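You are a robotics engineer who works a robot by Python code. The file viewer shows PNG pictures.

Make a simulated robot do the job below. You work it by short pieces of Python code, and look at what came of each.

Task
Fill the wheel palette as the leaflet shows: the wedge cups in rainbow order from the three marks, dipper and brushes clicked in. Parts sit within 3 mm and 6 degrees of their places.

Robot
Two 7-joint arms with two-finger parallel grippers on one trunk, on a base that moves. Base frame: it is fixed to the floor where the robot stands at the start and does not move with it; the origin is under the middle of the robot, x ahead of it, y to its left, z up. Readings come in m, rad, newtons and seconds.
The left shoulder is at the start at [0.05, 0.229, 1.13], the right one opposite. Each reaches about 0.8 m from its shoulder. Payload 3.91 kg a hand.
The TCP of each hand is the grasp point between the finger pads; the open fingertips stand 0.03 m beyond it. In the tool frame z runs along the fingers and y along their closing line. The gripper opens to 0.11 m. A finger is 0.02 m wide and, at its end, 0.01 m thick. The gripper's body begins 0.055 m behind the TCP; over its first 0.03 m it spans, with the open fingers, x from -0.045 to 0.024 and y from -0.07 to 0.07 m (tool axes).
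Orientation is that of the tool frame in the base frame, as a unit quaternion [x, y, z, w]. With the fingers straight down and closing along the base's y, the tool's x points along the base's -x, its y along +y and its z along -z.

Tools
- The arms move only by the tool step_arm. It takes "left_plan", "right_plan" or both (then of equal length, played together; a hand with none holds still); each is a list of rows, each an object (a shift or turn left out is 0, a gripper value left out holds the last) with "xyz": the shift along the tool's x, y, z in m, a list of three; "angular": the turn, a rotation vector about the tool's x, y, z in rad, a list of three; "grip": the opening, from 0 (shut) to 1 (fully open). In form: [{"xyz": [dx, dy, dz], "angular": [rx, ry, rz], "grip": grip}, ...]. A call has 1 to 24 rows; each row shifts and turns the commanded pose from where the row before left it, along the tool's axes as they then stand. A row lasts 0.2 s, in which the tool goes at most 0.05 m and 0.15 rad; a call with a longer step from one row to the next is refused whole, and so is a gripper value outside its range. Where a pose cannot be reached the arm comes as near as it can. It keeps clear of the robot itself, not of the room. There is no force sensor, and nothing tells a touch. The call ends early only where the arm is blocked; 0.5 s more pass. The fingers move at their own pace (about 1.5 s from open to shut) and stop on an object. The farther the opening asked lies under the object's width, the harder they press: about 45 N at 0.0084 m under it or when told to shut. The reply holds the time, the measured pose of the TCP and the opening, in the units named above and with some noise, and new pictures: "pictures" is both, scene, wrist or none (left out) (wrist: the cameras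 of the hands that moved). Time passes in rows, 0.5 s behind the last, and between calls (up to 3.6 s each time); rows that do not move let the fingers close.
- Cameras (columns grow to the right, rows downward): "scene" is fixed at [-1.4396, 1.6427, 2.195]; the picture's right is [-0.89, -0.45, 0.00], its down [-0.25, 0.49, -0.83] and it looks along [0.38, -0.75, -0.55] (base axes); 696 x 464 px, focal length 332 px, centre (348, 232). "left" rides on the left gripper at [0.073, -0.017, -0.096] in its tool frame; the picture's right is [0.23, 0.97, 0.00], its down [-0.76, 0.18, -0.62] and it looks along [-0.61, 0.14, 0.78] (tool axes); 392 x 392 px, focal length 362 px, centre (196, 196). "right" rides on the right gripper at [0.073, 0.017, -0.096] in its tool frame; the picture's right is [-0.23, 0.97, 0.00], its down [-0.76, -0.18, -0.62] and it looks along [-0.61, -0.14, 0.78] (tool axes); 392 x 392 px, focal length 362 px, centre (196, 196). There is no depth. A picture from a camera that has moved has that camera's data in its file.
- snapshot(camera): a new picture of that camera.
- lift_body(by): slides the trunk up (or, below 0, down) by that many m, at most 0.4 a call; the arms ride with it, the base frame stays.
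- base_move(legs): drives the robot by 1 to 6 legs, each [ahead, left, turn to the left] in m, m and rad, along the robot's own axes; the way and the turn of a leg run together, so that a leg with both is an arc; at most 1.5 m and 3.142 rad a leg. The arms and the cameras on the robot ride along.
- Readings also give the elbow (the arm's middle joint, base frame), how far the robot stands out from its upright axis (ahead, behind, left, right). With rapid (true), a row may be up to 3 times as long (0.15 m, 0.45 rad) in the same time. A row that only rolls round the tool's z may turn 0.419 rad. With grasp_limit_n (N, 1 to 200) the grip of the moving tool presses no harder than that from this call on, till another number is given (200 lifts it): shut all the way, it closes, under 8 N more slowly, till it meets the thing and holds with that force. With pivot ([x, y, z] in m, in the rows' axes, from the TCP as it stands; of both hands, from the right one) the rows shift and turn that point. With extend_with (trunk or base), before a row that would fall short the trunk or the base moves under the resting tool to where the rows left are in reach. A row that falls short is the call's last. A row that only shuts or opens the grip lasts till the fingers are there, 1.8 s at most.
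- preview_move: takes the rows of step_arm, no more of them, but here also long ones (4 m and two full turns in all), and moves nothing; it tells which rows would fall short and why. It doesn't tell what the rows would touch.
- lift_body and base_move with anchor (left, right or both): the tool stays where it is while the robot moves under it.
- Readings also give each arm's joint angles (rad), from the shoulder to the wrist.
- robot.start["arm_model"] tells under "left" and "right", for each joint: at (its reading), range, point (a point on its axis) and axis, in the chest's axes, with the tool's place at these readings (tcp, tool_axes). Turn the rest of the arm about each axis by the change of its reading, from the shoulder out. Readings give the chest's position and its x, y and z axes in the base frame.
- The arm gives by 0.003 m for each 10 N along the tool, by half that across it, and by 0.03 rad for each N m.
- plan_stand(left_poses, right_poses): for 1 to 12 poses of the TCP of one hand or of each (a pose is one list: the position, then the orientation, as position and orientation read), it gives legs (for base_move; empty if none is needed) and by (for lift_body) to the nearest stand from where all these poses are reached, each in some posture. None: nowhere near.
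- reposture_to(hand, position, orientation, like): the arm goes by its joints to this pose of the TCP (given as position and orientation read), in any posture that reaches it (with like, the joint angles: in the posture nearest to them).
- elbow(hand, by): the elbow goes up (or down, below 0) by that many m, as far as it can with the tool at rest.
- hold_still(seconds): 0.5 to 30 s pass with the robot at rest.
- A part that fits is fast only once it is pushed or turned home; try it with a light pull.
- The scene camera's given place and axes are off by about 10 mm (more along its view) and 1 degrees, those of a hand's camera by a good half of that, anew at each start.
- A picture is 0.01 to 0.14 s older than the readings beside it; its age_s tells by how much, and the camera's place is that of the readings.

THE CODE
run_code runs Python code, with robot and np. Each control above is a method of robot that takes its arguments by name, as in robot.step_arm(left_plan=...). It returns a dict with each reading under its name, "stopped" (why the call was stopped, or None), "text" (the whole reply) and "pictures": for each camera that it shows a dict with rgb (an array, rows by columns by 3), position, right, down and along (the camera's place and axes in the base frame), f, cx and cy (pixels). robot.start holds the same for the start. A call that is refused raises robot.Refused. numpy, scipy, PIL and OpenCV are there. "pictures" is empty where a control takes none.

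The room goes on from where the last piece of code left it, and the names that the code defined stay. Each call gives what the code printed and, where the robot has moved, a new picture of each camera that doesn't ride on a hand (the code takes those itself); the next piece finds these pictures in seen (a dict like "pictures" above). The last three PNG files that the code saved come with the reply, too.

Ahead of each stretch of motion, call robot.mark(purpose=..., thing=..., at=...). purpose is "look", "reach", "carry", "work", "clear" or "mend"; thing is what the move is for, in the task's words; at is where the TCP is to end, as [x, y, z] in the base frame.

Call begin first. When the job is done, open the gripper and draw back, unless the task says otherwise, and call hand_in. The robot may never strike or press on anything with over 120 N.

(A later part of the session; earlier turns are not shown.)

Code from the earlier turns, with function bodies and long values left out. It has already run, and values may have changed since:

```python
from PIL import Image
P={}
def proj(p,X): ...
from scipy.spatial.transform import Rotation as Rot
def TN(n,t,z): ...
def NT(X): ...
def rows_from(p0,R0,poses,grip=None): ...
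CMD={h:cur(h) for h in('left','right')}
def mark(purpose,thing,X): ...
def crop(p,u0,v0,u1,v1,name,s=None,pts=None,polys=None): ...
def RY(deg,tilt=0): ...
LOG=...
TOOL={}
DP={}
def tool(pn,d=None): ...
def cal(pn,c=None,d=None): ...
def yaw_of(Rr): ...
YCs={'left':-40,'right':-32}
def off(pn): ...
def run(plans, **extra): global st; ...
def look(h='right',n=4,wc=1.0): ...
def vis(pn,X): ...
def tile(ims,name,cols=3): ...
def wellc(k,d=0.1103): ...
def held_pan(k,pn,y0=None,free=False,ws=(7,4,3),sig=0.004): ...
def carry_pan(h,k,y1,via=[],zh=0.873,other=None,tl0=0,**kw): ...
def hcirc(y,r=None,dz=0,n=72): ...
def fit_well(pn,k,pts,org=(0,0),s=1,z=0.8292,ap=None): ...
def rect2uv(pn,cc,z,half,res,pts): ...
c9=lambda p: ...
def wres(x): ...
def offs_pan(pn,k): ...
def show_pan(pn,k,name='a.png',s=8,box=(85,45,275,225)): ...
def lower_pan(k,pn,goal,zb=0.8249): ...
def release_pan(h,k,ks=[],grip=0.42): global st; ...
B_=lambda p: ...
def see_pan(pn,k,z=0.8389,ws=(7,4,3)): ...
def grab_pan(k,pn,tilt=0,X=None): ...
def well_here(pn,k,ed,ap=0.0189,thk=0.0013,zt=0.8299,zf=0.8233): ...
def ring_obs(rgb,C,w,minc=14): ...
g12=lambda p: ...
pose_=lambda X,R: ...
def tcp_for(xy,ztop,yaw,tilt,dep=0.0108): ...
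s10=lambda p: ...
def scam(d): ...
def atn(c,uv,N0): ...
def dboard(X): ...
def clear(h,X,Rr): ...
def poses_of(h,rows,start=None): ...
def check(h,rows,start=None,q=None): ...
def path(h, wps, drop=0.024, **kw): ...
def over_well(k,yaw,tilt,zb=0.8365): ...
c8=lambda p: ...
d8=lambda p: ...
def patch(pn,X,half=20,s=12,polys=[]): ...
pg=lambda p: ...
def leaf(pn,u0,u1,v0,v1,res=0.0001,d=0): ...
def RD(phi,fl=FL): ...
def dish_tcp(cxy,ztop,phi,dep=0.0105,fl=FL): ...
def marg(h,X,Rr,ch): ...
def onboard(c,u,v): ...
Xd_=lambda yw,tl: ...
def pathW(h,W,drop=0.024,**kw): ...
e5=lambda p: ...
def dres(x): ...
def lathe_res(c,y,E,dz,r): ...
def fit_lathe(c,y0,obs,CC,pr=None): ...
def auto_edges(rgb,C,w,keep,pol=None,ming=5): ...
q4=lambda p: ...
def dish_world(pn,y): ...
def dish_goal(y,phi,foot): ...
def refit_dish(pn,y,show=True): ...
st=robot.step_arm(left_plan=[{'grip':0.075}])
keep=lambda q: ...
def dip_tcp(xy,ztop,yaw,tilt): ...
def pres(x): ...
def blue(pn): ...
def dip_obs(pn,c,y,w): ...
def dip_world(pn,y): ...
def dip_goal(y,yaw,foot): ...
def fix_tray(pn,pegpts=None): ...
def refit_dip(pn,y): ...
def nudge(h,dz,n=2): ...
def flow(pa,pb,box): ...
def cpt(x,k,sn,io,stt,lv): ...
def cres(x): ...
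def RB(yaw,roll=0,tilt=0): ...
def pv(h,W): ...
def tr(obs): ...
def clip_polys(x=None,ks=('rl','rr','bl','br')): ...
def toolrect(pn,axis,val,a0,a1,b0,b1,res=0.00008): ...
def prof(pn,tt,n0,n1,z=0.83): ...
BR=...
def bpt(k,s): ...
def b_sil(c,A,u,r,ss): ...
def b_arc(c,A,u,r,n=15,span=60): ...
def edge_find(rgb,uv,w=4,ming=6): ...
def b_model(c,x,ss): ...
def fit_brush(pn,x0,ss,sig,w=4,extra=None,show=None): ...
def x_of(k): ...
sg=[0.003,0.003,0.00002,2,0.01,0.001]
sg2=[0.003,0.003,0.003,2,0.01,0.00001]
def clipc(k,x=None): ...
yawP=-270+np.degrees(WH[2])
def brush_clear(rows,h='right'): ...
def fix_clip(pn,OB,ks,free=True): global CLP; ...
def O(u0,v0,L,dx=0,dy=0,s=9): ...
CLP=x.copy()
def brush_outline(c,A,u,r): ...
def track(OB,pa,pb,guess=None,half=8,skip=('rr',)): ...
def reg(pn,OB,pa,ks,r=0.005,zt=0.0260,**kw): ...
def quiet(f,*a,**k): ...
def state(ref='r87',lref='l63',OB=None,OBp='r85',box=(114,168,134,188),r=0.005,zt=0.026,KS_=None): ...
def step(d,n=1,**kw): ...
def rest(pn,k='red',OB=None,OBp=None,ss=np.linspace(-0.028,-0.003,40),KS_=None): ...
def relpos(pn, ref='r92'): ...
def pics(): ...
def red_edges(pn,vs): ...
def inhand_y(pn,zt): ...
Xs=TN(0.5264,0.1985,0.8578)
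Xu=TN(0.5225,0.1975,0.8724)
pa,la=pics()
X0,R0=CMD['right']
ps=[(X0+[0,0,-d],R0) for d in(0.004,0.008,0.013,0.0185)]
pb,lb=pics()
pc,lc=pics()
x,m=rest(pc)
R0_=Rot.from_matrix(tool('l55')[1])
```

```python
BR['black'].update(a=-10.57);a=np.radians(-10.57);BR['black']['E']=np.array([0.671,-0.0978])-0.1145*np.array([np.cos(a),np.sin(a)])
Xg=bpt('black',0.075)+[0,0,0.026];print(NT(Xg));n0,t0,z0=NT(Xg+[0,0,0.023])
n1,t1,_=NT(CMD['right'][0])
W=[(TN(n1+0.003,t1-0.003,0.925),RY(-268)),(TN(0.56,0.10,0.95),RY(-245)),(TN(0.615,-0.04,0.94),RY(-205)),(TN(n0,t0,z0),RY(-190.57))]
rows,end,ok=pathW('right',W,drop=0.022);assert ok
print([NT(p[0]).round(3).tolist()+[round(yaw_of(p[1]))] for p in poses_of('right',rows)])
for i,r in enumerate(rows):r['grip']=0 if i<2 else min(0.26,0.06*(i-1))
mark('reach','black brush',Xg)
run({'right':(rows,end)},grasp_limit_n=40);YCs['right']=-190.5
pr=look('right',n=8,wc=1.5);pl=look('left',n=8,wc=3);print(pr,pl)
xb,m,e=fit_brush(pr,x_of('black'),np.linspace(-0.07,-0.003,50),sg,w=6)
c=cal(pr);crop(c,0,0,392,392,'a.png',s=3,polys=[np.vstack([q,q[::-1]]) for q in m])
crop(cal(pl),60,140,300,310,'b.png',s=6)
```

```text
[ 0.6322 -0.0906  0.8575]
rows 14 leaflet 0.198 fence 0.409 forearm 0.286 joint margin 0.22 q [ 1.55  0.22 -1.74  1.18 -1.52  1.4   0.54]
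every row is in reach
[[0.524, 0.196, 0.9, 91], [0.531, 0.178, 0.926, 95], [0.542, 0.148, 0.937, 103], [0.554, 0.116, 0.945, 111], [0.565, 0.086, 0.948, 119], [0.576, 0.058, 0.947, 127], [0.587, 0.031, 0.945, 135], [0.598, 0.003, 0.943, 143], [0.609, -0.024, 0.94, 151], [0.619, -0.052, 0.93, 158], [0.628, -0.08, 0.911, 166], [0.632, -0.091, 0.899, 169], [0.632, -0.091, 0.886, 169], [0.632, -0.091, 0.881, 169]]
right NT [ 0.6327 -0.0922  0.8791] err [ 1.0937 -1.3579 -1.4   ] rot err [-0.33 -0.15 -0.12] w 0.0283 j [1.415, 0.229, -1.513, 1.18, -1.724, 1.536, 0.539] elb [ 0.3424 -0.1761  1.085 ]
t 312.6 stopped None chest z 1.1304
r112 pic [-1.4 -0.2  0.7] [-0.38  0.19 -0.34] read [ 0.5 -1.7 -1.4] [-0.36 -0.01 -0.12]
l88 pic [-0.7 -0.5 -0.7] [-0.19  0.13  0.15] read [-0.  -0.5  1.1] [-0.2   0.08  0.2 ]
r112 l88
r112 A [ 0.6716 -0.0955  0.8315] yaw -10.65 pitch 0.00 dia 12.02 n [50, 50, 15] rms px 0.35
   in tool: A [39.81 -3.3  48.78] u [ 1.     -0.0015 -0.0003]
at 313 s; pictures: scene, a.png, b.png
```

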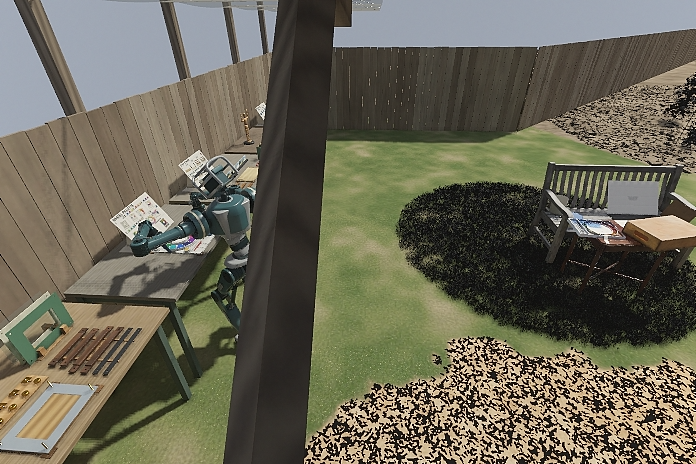

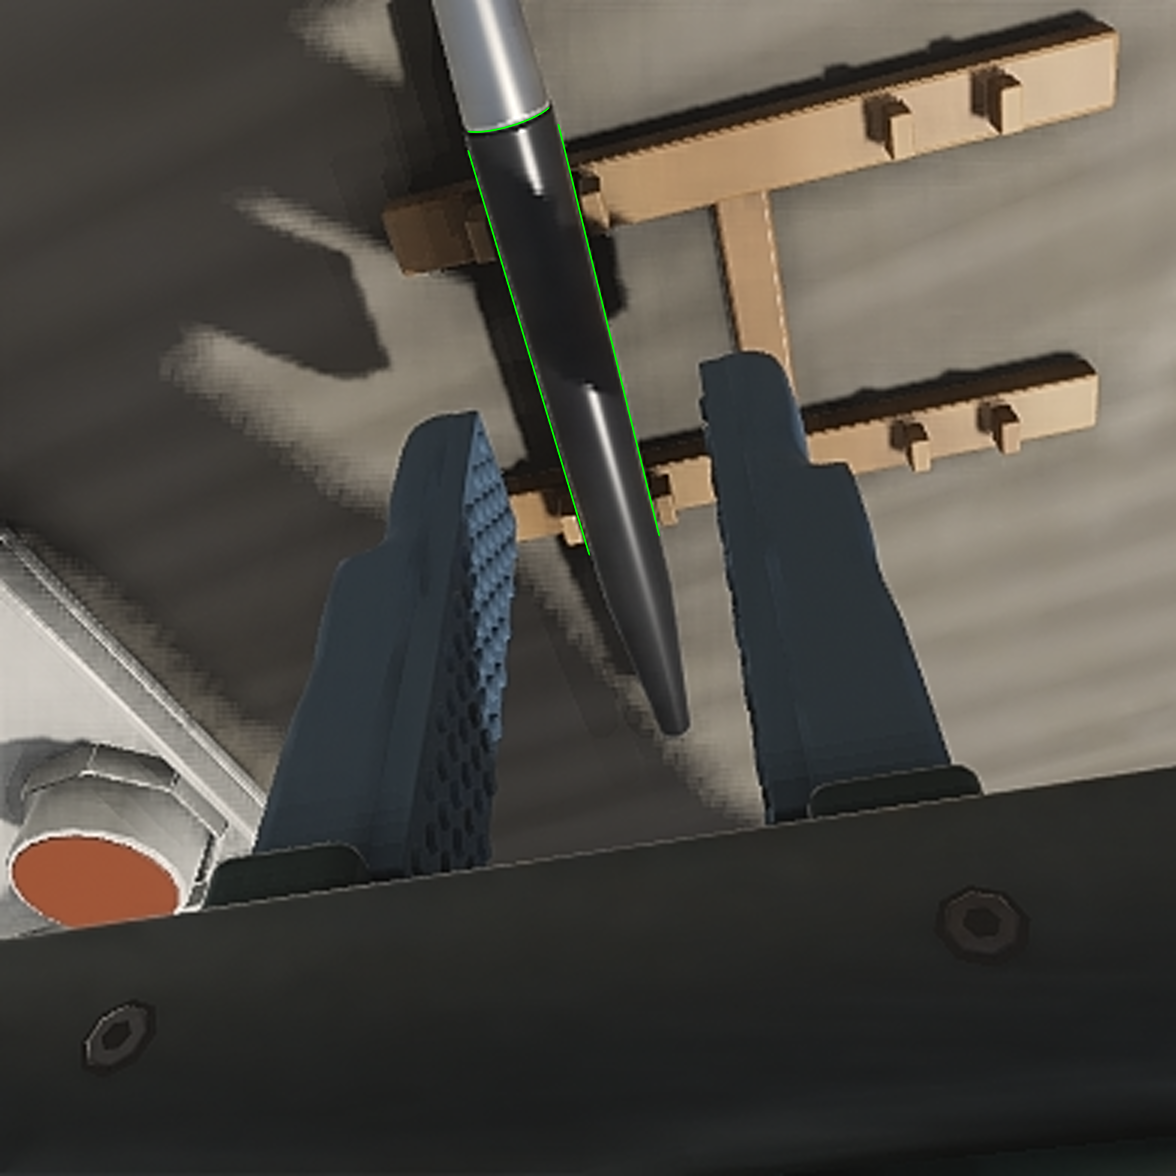

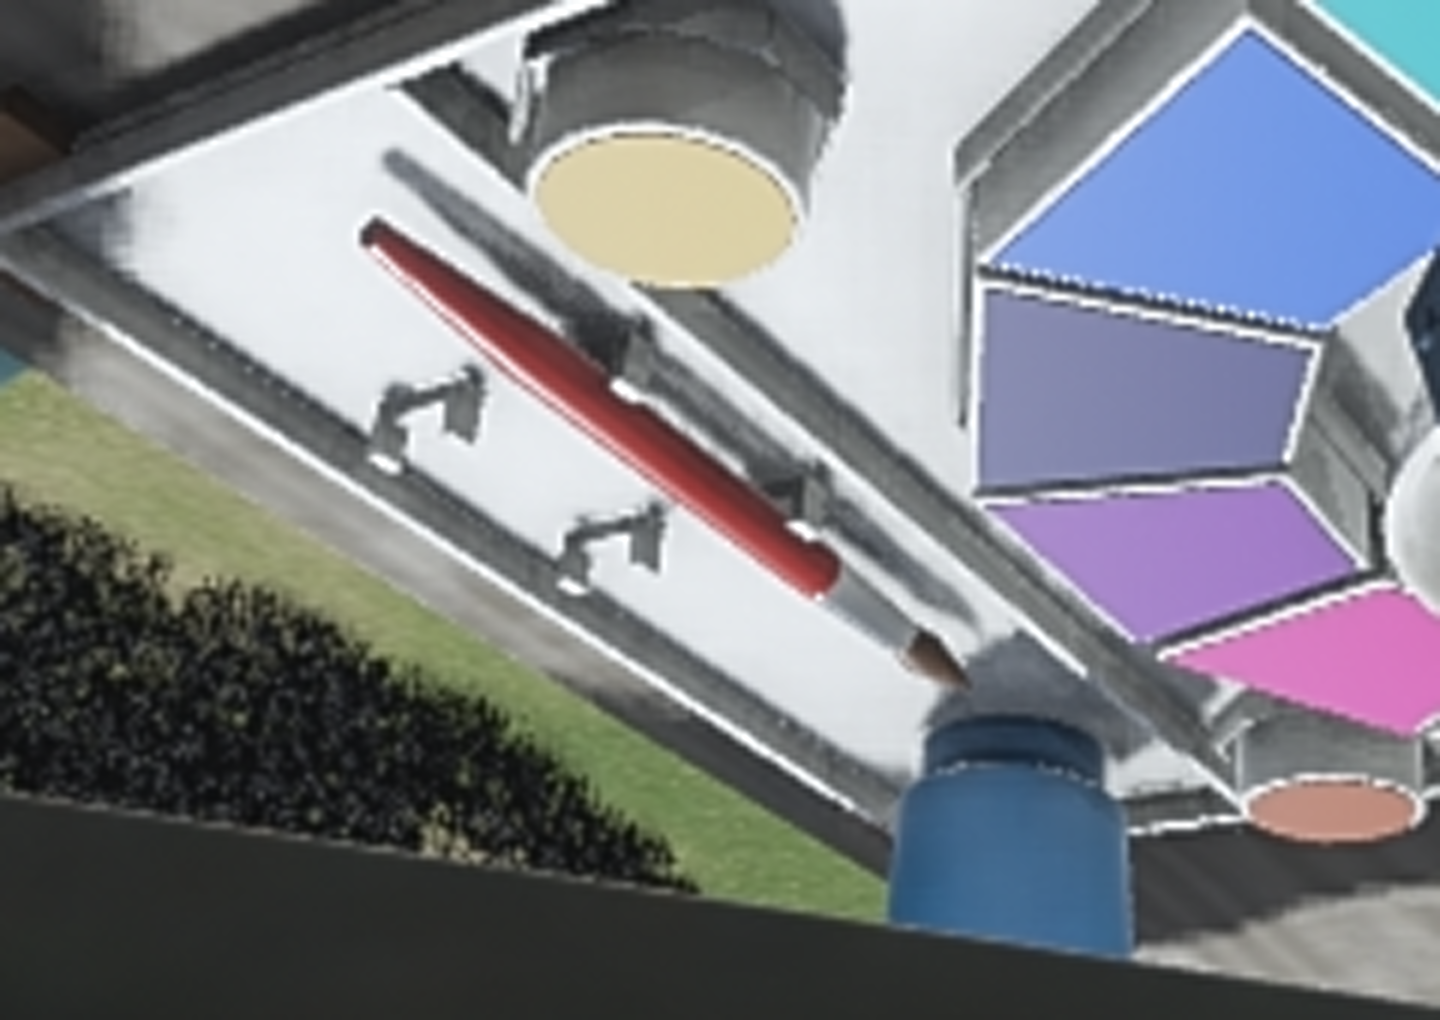

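```python
Xp,Rt=tool(pr);dX,dR=off(pr)
Xg=Xp+Rt@np.array([0.0001,-0.0034,0.0228])+dX;Rg=CMD['right'][1]
X0,R0=CMD['right'];ps=[(Xg+[0,0,0.013],Rg),(Xg+[0,0,0.004],Rg),(Xg,Rg)]
rows=rows_from(X0,R0,ps);rows[1]['grip']=0.2
run({'right':(rows,ps[-1])})
pr=look('right',n=8,wc=2);print(pr)
x0=xb.copy();x0[5]=0.006
x,m,e=fit_brush(pr,x0,np.linspace(-0.04,-0.003,50),sg2,w=6)
x,m,e=fit_brush(pr,x0,np.linspace(-0.04,-0.003,50),sg,w=6)
c=cal(pr);crop(c,0,0,392,392,'a.png',s=3,polys=[np.vstack([q,q[::-1]]) for q in m])
```

```text
right NT [ 0.6327 -0.089   0.8551] err [ 0.5171 -0.9931 -2.3935] rot err [-0.27 -0.14 -0.21] w 0.0223 j [1.381, 0.215, -1.532, 1.162, -1.747, 1.497, 0.541] elb [ 0.3448 -0.1728  1.0713]
t 313.6 stopped None chest z 1.1304
r113 pic [-1.   0.1 -0.3] [-0.31  0.17 -0.32] read [ 0.1 -1.1 -2.4] [-0.31 -0.02 -0.21]
r113
r113 A [ 0.6718 -0.0964  0.8315] yaw -10.46 pitch 0.00 dia 12.00 n [50, 50, 15] rms px 0.40
   in tool: A [40.3   0.64 25.34] u [ 1.     -0.0056 -0.0002]
r113 A [ 0.6718 -0.0964  0.8315] yaw -10.45 pitch 0.00 dia 12.00 n [50, 50, 15] rms px 0.39
   in tool: A [40.31  0.64 25.32] u [ 1.     -0.0057 -0.0002]
at 314 s; pictures: scene, a.png
```

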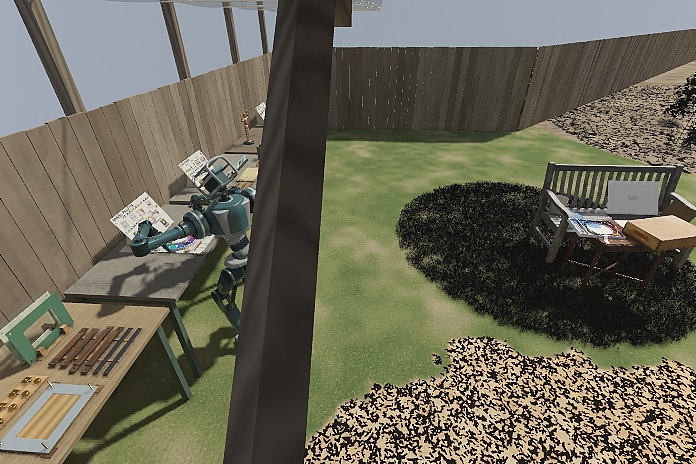

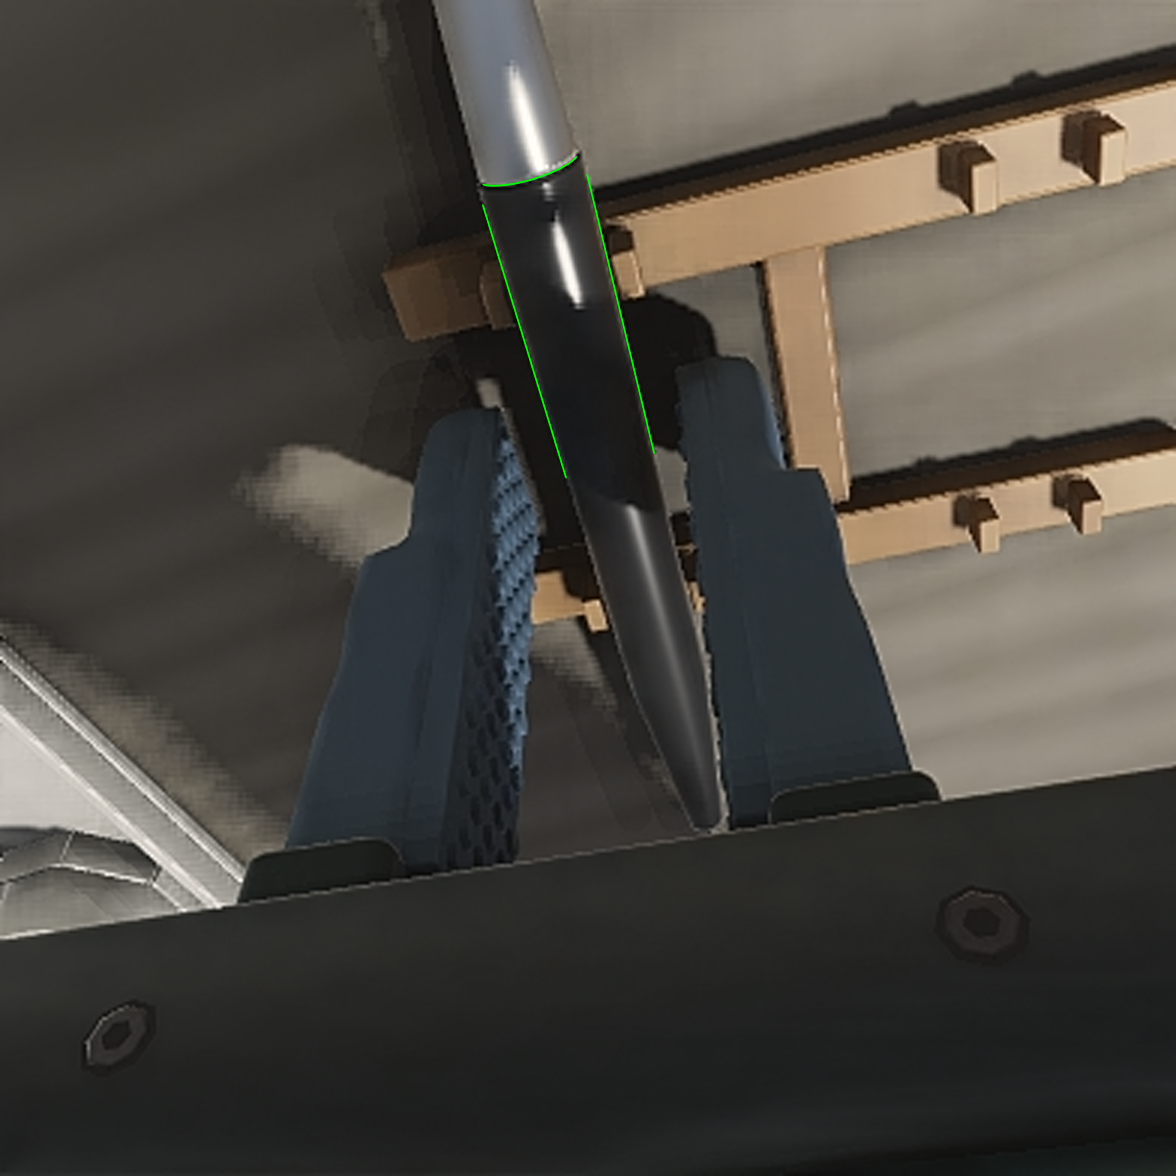

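```python
X0,R0=CMD['right'];ps=[(X0+R0.apply([0,0.0006,0]),R0)]
run({'right':(rows_from(X0,R0,ps)+[{'grip':0}],ps[-1])},grasp_limit_n=40)
pr=look('right',n=8,wc=3);print(pr,st['right_grip_width'])
x,m,e=fit_brush(pr,x,np.linspace(-0.026,-0.003,40),sg,w=5)
c=cal(pr);crop(c,0,0,392,392,'a.png',s=3,polys=[np.vstack([q,q[::-1]]) for q in m])
n1,t1=0.4919,0.1975;n0,t0,z0=NT(CMD['right'][0])
W=[(TN(n0,t0,0.912),CMD['right'][1]),(TN(0.60,-0.02,0.95),RY(-212)),(TN(0.52,0.125,0.958),RY(-256)),(TN(n1,t1,0.945),RY(yawP)),(TN(n1,t1,0.870),RY(yawP))]
rows,end,ok=pathW('right',W,drop=0.02);print('dipper clearance',brush_clear(rows))
print([NT(p[0]).round(3).tolist()+[round(yaw_of(p[1]))] for p in poses_of('right',rows)])
```

```text
right NT [ 0.6327 -0.0889  0.8551] err [ 0.3909 -0.3066 -2.3941] rot err [-0.28 -0.14 -0.09] w 0.0107 j [1.381, 0.215, -1.532, 1.162, -1.747, 1.497, 0.541] elb [ 0.3448 -0.1728  1.0713]
t 314.7 stopped None chest z 1.1304
r114 pic [-0.9  0.7 -0.3] [-0.31  0.16 -0.31] read [ 0.2 -0.4 -2.4] [-0.31 -0.02 -0.09]
r114 0.0107
r114 A [ 0.6718 -0.0957  0.8315] yaw -10.52 pitch 0.00 dia 11.97 n [40, 40, 15] rms px 0.32
   in tool: A [40.12 -0.24 25.45] u [ 1.     -0.0033 -0.0002]
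rows 16 leaflet 0.199 fence 0.409 forearm 0.286 joint margin 0.09 q [ 1.77 -0.19 -1.93  1.81 -1.46  1.14  2.91]
every row is in reach
dipper clearance 0.018874275547831575
[[0.633, -0.088, 0.883, 169], [0.627, -0.078, 0.912, 167], [0.617, -0.056, 0.93, 159], [0.605, -0.032, 0.942, 152], [0.593, -0.007, 0.95, 144], [0.579, 0.018, 0.952, 136], [0.565, 0.043, 0.953, 129], [0.551, 0.069, 0.955, 121], [0.537, 0.094, 0.956, 113], [0.523, 0.121, 0.956, 106], [0.508, 0.155, 0.953, 98], [0.497, 0.185, 0.938, 91], [0.492, 0.198, 0.907, 90], [0.492, 0.198, 0.887, 90], [0.492, 0.198, 0.875, 90], [0.492, 0.198, 0.87, 90]]
at 315 s; pictures: scene, a.png
```

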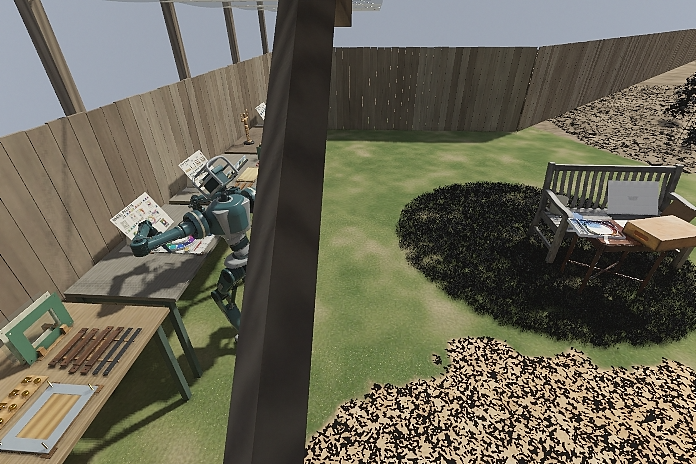

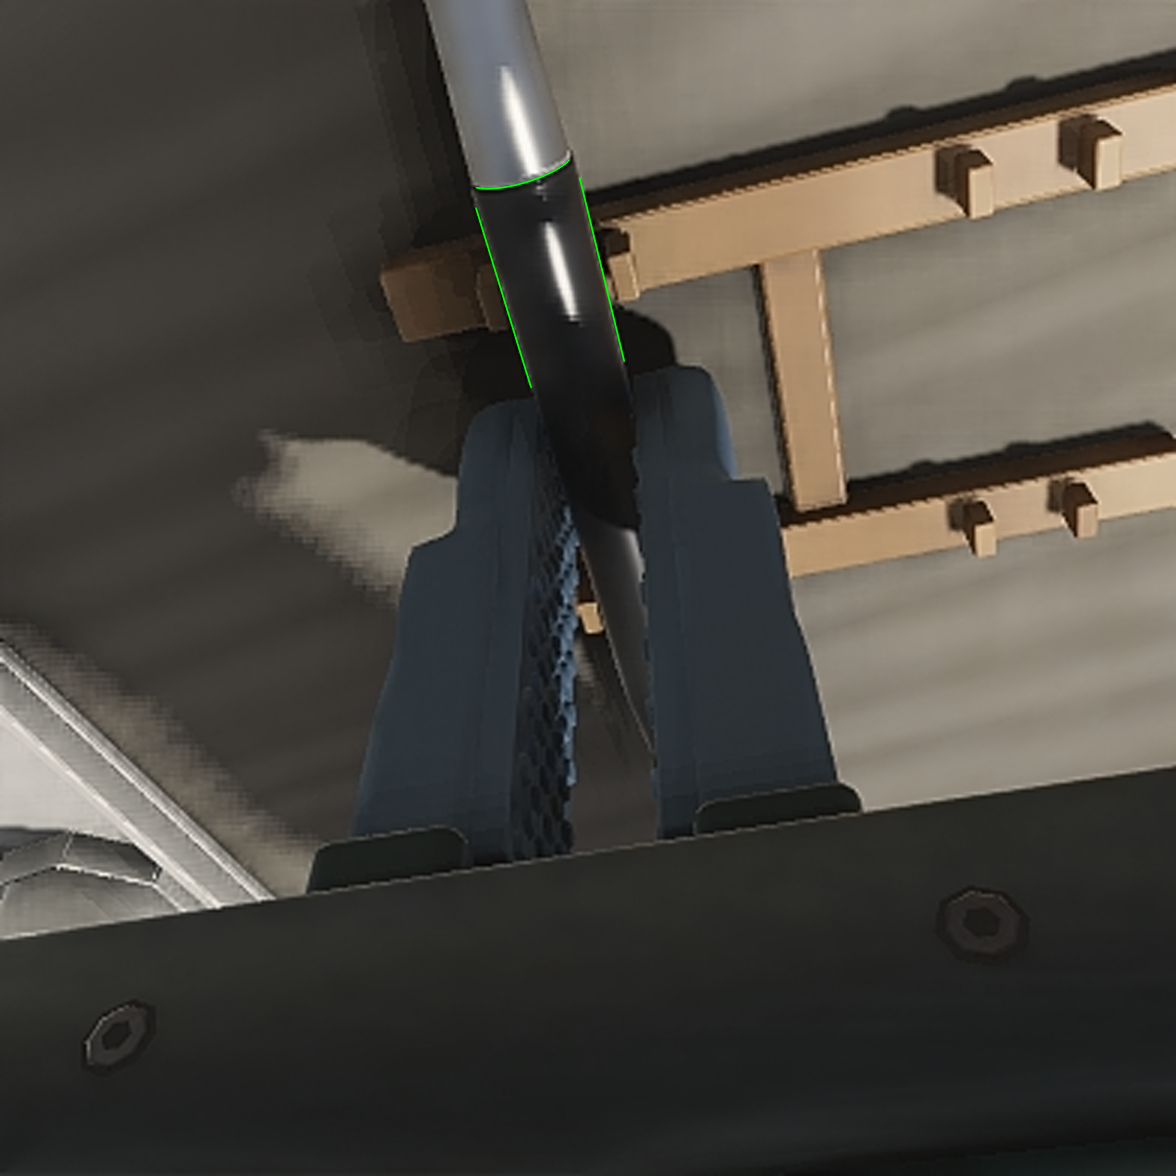

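```python
assert ok
mark('carry','black brush',TN(n1,t1,0.858))
run({'right':(rows,end)});YCs['right']=-270
pr=look('right',n=8,wc=3);pl=look('left',n=8,wc=3);print(pr,pl)
c=cal(pr);crop(c,0,0,392,392,'a.png',s=3,polys=[proj(c,p) for p in clip_polys()])
ims=[patch(pr,clipc(k)+[0,0,0.003],half=40,s=9) for k in('rr','rl','br')];ims.append(patch(pl,clipc('bl')+[0,0,0.003],half=40,s=9))
Image.fromarray(np.vstack([np.hstack(ims[:2]),np.hstack(ims[2:])])).save('b.png')
```

```text
right NT [0.4923 0.1994 0.8671] err [-0.3552  1.9422 -2.9   ] rot err [-0.25  0.03  0.16] w 0.0107 j [1.337, -0.11, -1.621, 1.803, -1.799, 1.606, 2.885] elb [ 0.3988 -0.0851  1.0529]
t 318.4 stopped None chest z 1.1242
r115 pic [ 0.6  2.  -0.9] [-0.1   0.21  0.02] read [ 0.4  1.9 -2.9] [-0.22  0.13  0.16]
l89 pic [-1.2 -1.3 -0.1] [-0.17 -0.01  0.22] read [ 0.2 -0.7 -0.1] [-0.2   0.08  0.2 ]
r115 l89
at 318 s; pictures: scene, a.png, b.png
```

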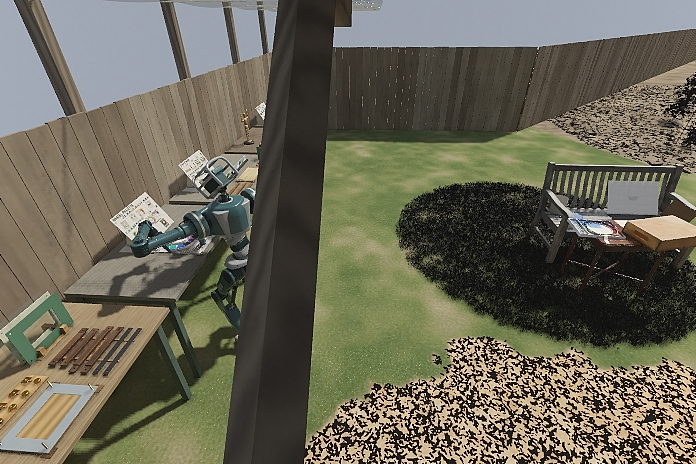

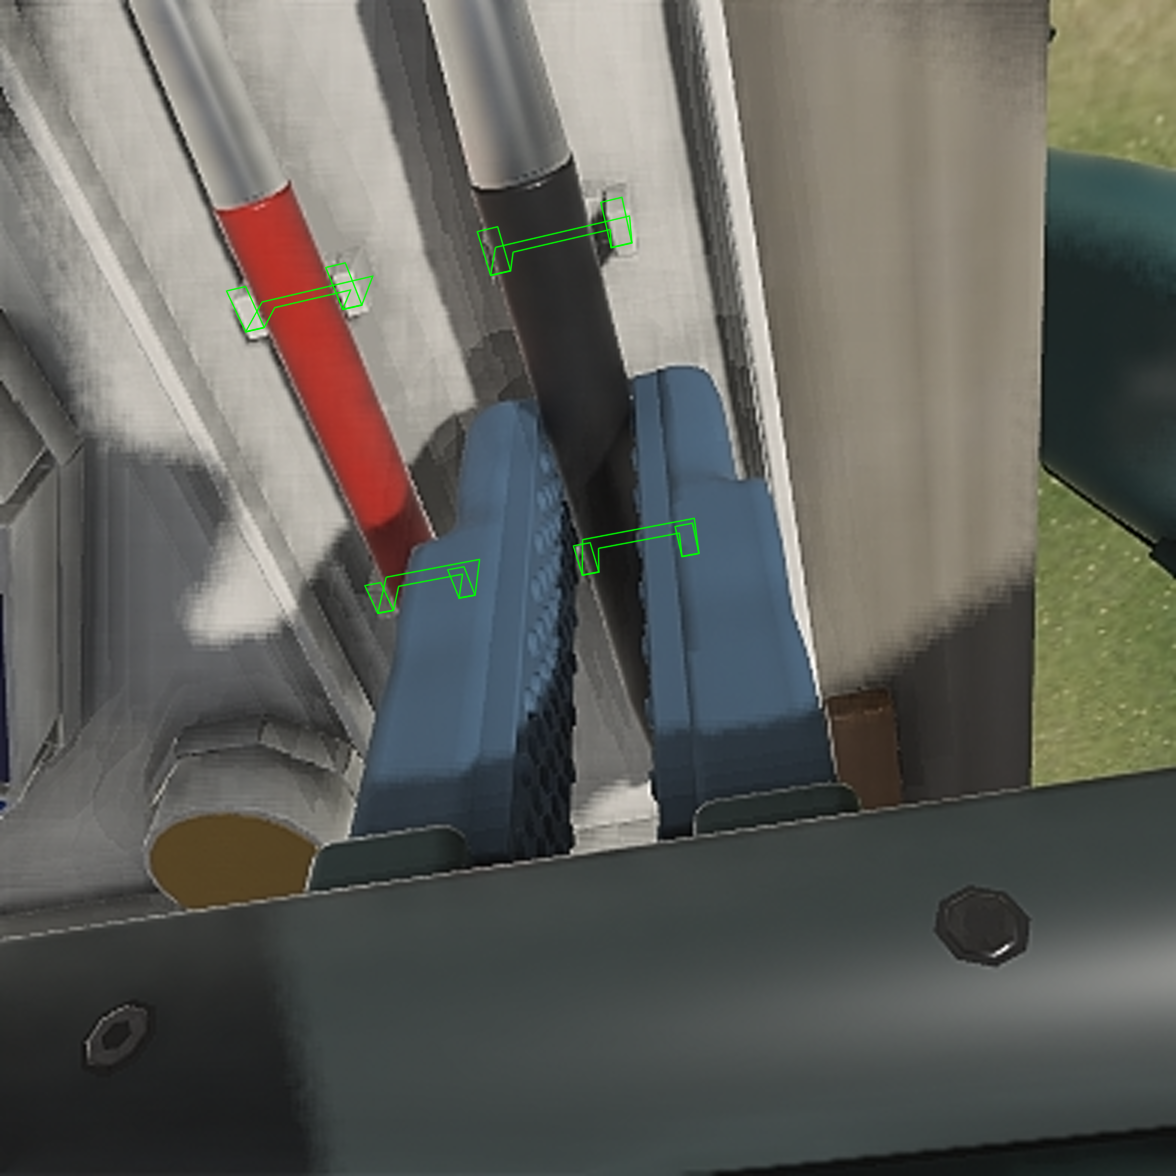

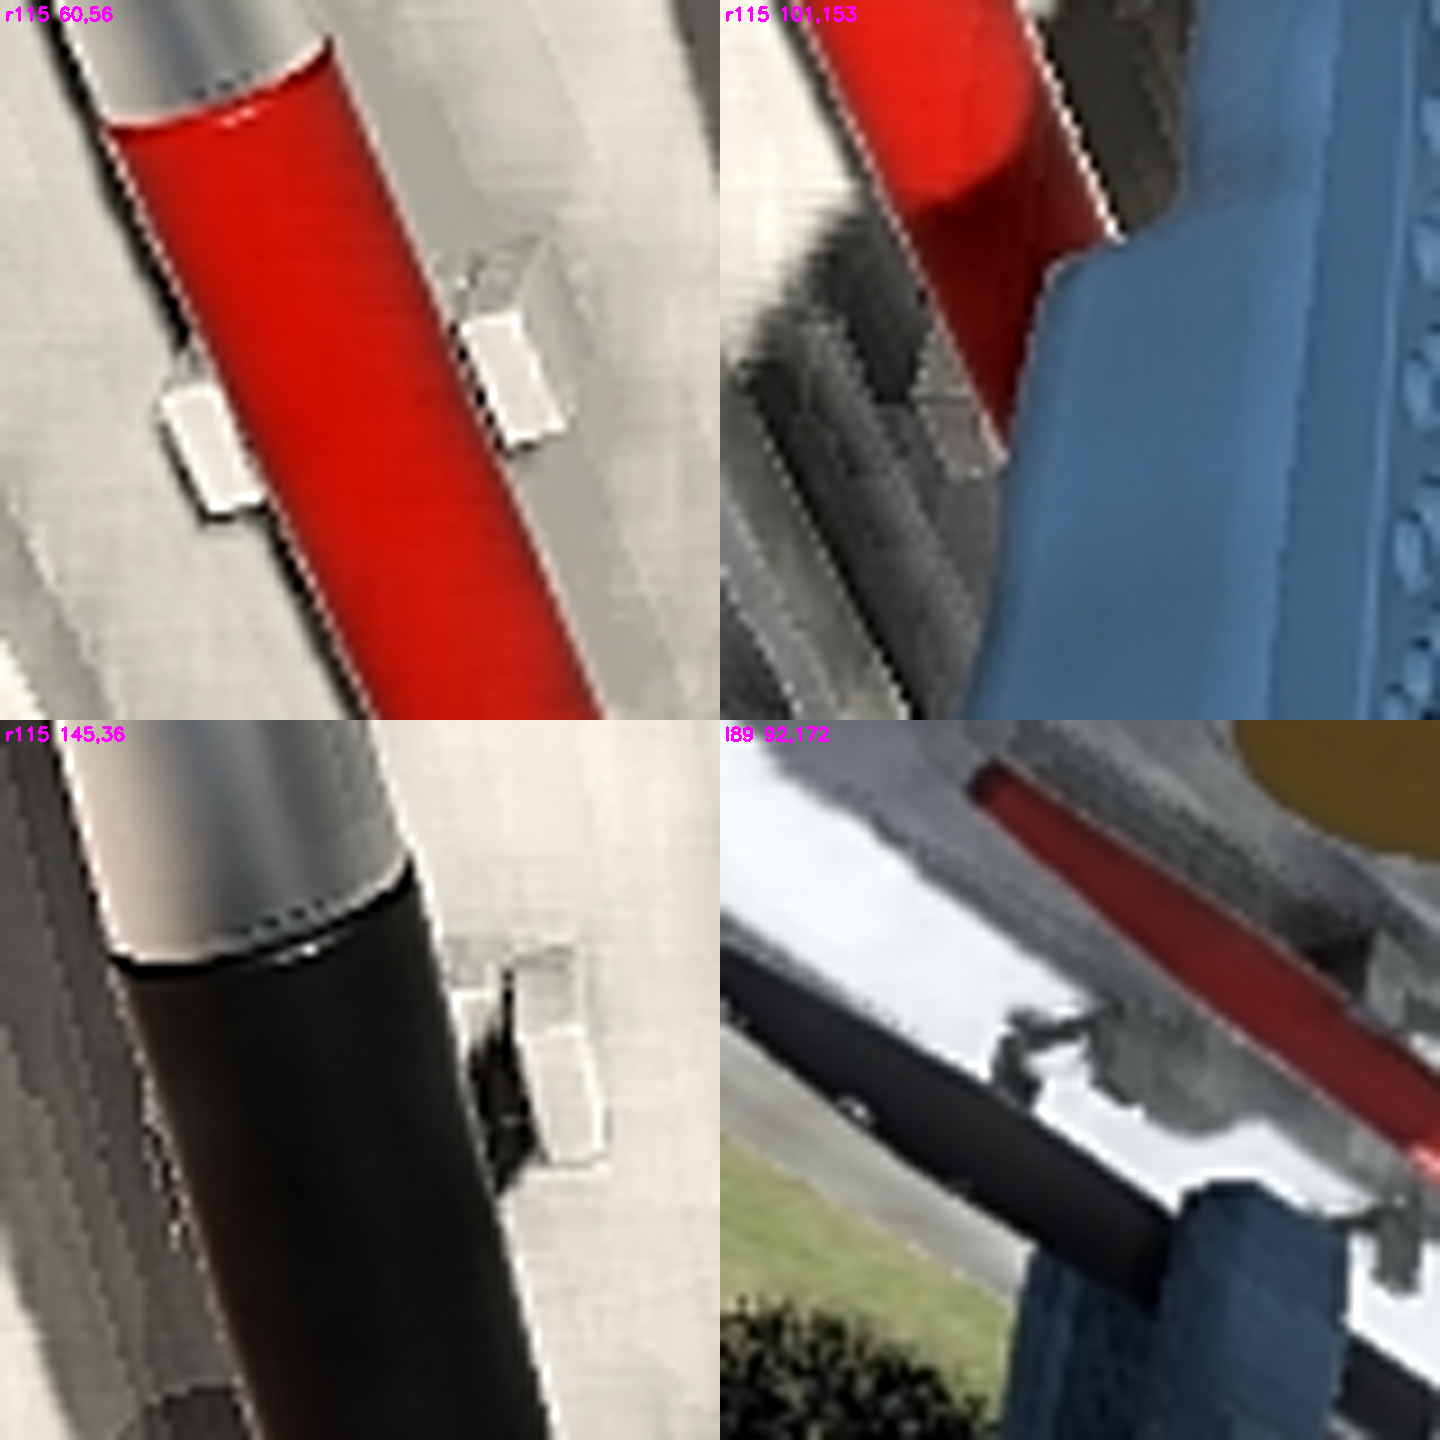

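```python
OB115=O(60,56,[('rr',1,1,-1,'p',160,398),('rr',1,0,-1,'p',218,380),('rr',1,1,1,'p',207,517),('rr',1,0,1,'p',265,503),('rr',-1,0,-1,'p',460,323),('rr',-1,1,-1,'p',520,307),('rr',-1,0,1,'p',510,450),('rr',-1,1,1,'p',570,432)])+\
 O(101,153,[('rl',1,1,-1,'p',913,402),('rl',1,1,1,'p',945,480)],dx=720)+\
 O(145,36,[('br',-1,0,-1,'p',520,1037),('br',-1,1,-1,'p',585,1023),('br',-1,0,1,'p',545,1165),('br',-1,1,1,'p',610,1155),('br',-1,0,-1,'f',512,965),('br',-1,1,-1,'f',575,948)],dy=720)
LOG['r115'].pop('cmd');TOOL.pop('r115',None)
x=fix_clip('r115',OB115,[],free=False)
def both(pn,held=True):
    Xp,Rt=tool(pn);z=(Xp+Rt@np.array([0.04,0,0.0255]))[2] if held else 0.8325
    xb,mb,e=quiet(fit_brush,pn,[NT(Xp)[0] if held else CLP[1],NT(Xp)[1]-0.0401 if held else 0.1564,z,-90,0,0.006],np.linspace(-0.026,-0.003,40),[0.003,0.003,0.00002,2,0.01,0.001],w=5)
    xr,mr,e=quiet(fit_brush,pn,[CLP[0],0.1559,0.8315,-90,0,0.005],np.linspace(-0.04,-0.003,40),[0.003,0.003,0.00002,2,0.01,0.001],w=4)
    print(pn,'cmd',(NT(CMD['right'][0])*1000).round(1),'tool',(NT(Xp)*1000).round(2),'yaw %.2f'%yaw_of(Rot.from_matrix(Rt)),'| black',(xb[:3]*1000).round(2),'%.2f dia %.2f'%(xb[3],xb[5]*2000),'| red',(xr[:2]*1000).round(2),'%.2f dia %.2f'%(xr[3],xr[5]*2000));return xb,xr,mb+mr
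xb,xr,m=both('r115')
c=cal('r115');crop(c,50,20,250,220,'a.png',s=6,polys=[proj(c,p) for p in clip_polys()]+[np.vstack([q,q[::-1]]) for q in m])
```

```text
pose fix [ 0.14 -2.36  0.6 ] [-0.02 -0.02  0.28] rms px 0.43 [] 
[526.62 491.98 220.68 170.82  10.94  13.07   2.63   5.81 832.62 826.52 823.36]
r115 cmd [491.9 197.5 870. ] tool [492.54 197.09 868.7 ] yaw 90.46 | black [492.9  157.03 843.34] -89.33 dia 11.43 | red [527.47 156.05] -90.27 dia 10.56
at 318 s; pictures: a.png
```

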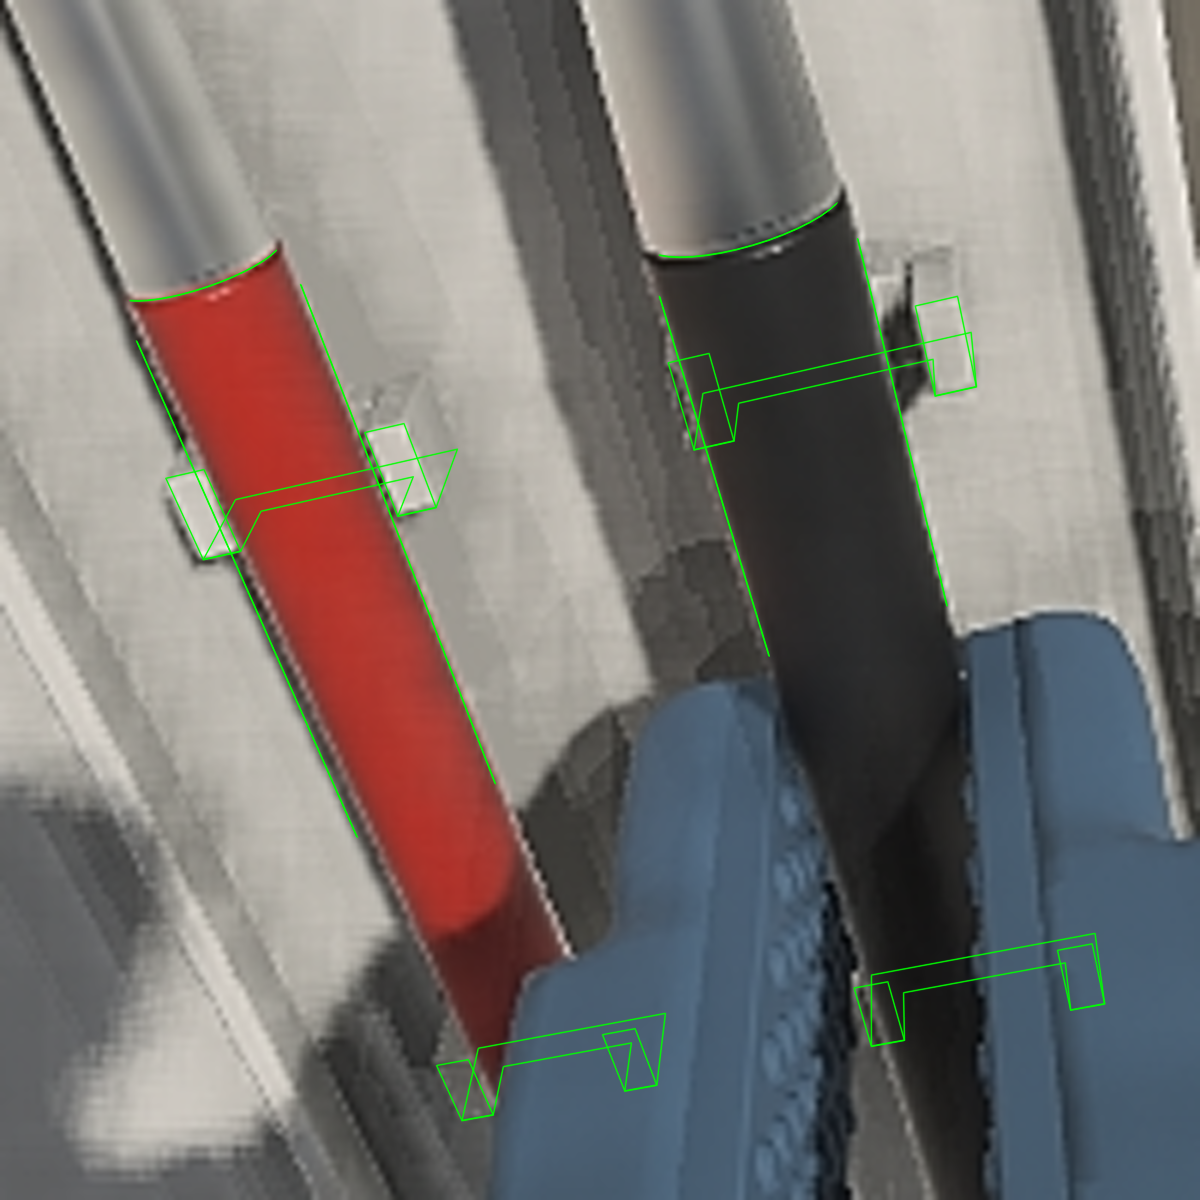

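```python
mark('work','black brush',TN(0.4919,0.197,0.858))
X0,R0=CMD['right'];D=TN(-0.0007,0,0);R1=Rot.from_rotvec([0,0,np.radians(-0.25)])*R0
ps=[(X0+D+[0,0,-d],R1) for d in(0.004,0.008,0.011,0.014,0.0168)]
run({'right':(rows_from(X0,R0,ps),ps[-1])})
def regb(pn,OB=None,pa='r115'):
    ob=track(OB or OB115,pa,pn,skip=(),half=7);DP.setdefault(pn,DP[pa].copy());print(len(ob),end=' ');fix_clip(pn,ob,[],free=False);return ob
p,l=pics();ob=regb(p);xb,xr,m=both(p)
c=cal(p);crop(c,40,20,240,220,'a.png',s=6,polys=[proj(c,q) for q in clip_polys()]+[np.vstack([q,q[::-1]]) for q in m],pts=[o[5] for o in ob])
crop(cal(l),70,160,250,290,'b.png',s=7)
```

```text
right NT [0.4914 0.1986 0.8576] err [-0.2097  1.1129  4.4   ] rot err [-0.25  0.03  0.09] w 0.0107 j [1.321, -0.108, -1.642, 1.798, -1.82, 1.59, 2.882] elb [ 0.3956 -0.0866  1.0477]
t 319.6 stopped None chest z 1.126
6 pose fix [ 0.84 -1.59 -0.46] [-0.01  0.   -0.01] rms px 0.35 [] 
[526.62 491.98 220.68 170.82  10.94  13.07   2.63   5.81 832.62 826.52 823.36]
r116 cmd [491.2 197.5 853.2] tool [492.45 196.73 858.09] yaw 89.98 | black [492.7  156.55 832.74] -89.90 dia 11.89 | red [527.45 156.22] -90.50 dia 10.30
at 320 s; pictures: scene, a.png, b.png
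```

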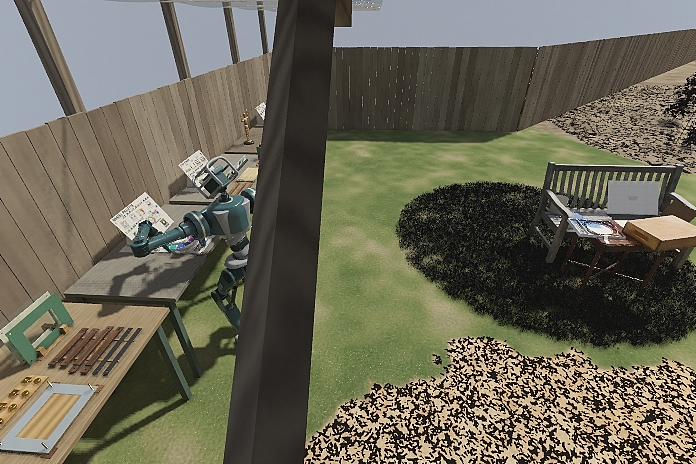

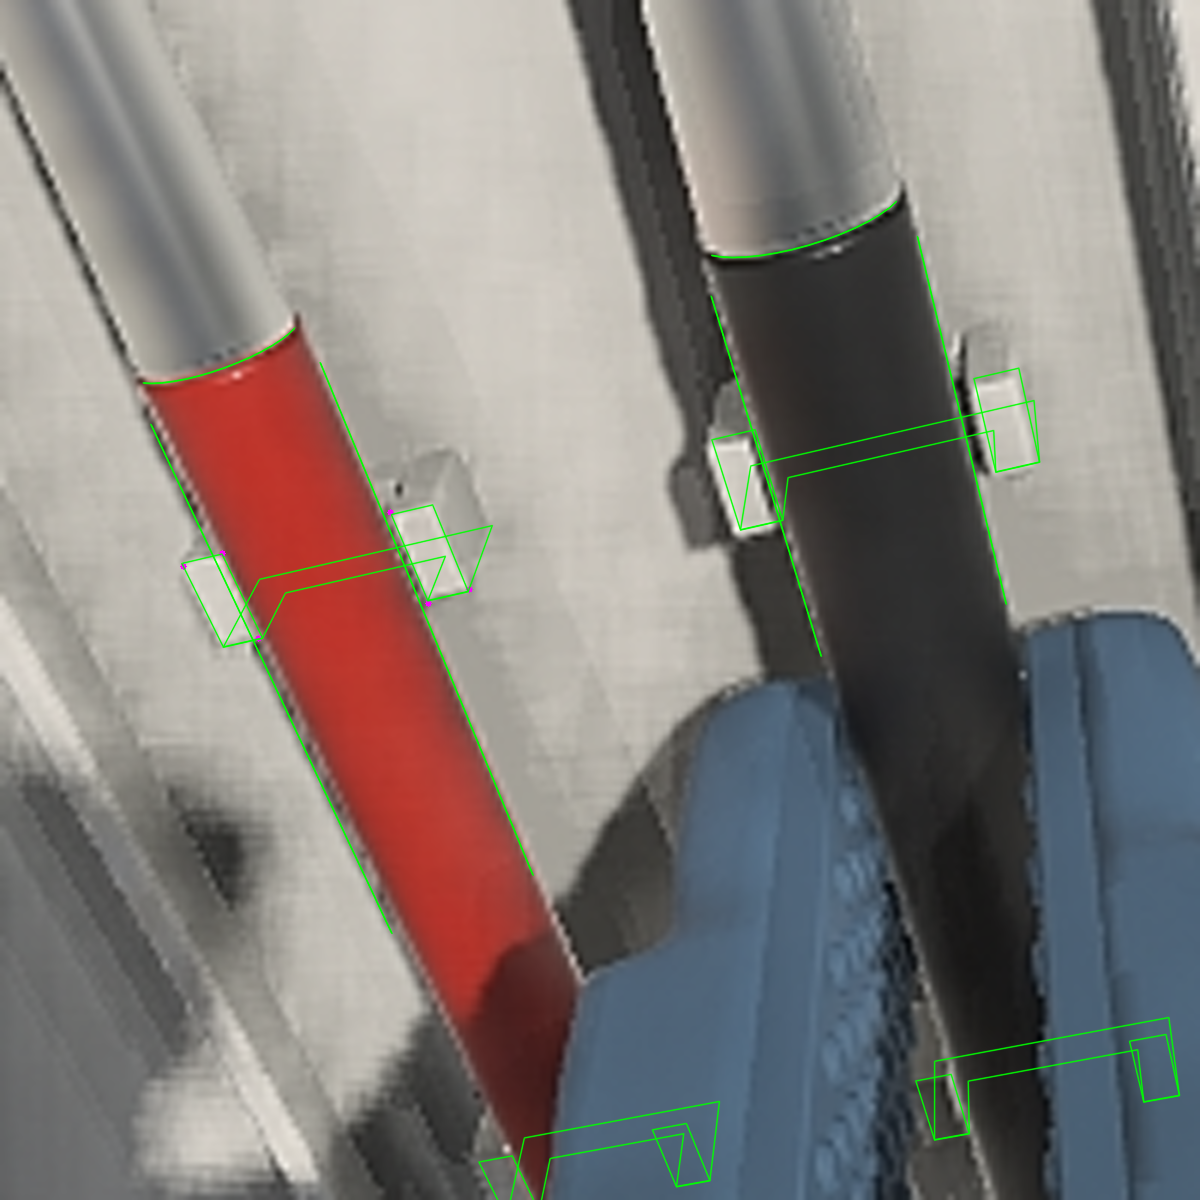

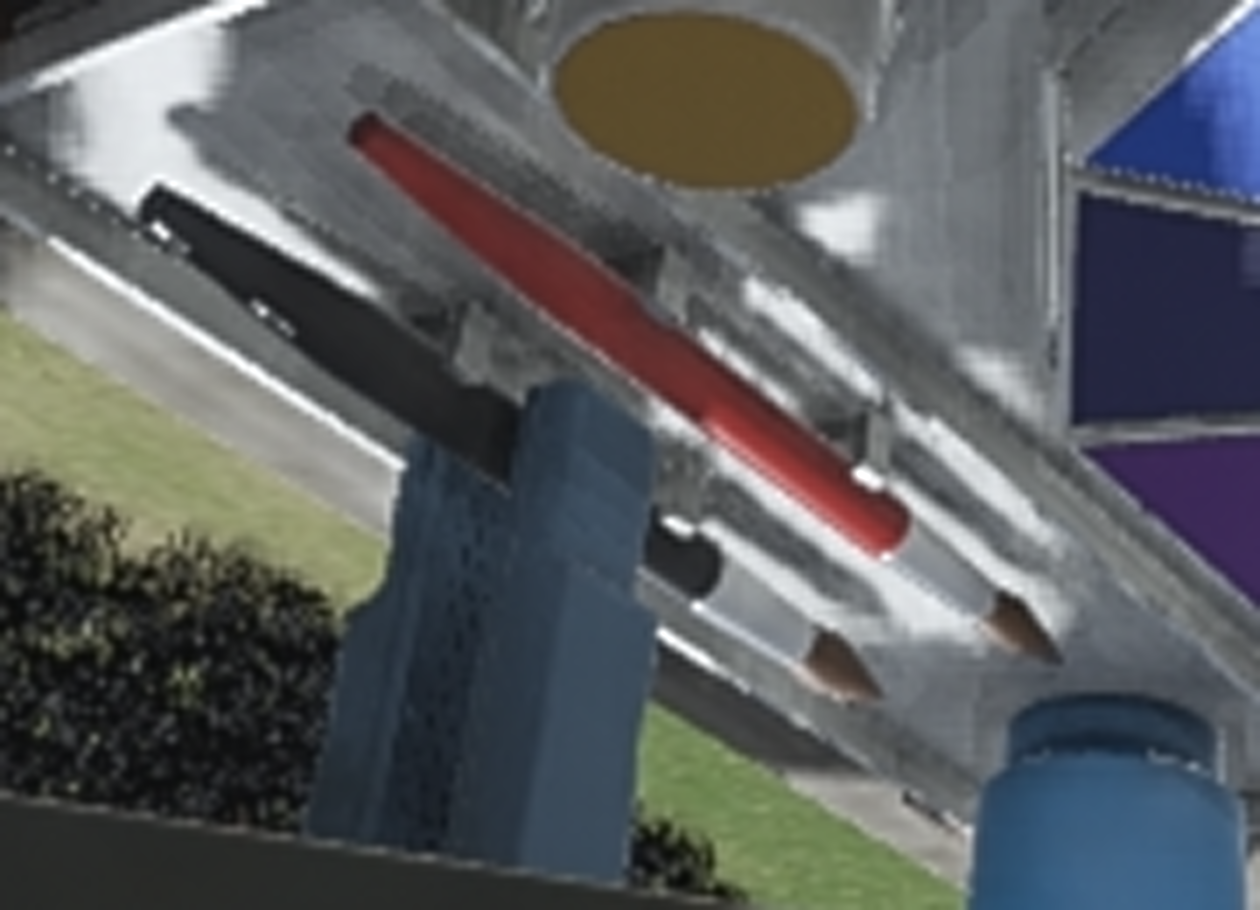

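```python
ims=[patch('r116',clipc(k)+[0,0,0.003],half=40,s=9) for k in('rr','br')]
Image.fromarray(np.hstack(ims)).save('a.png')
```

```text
at 320 s; pictures: a.png
```

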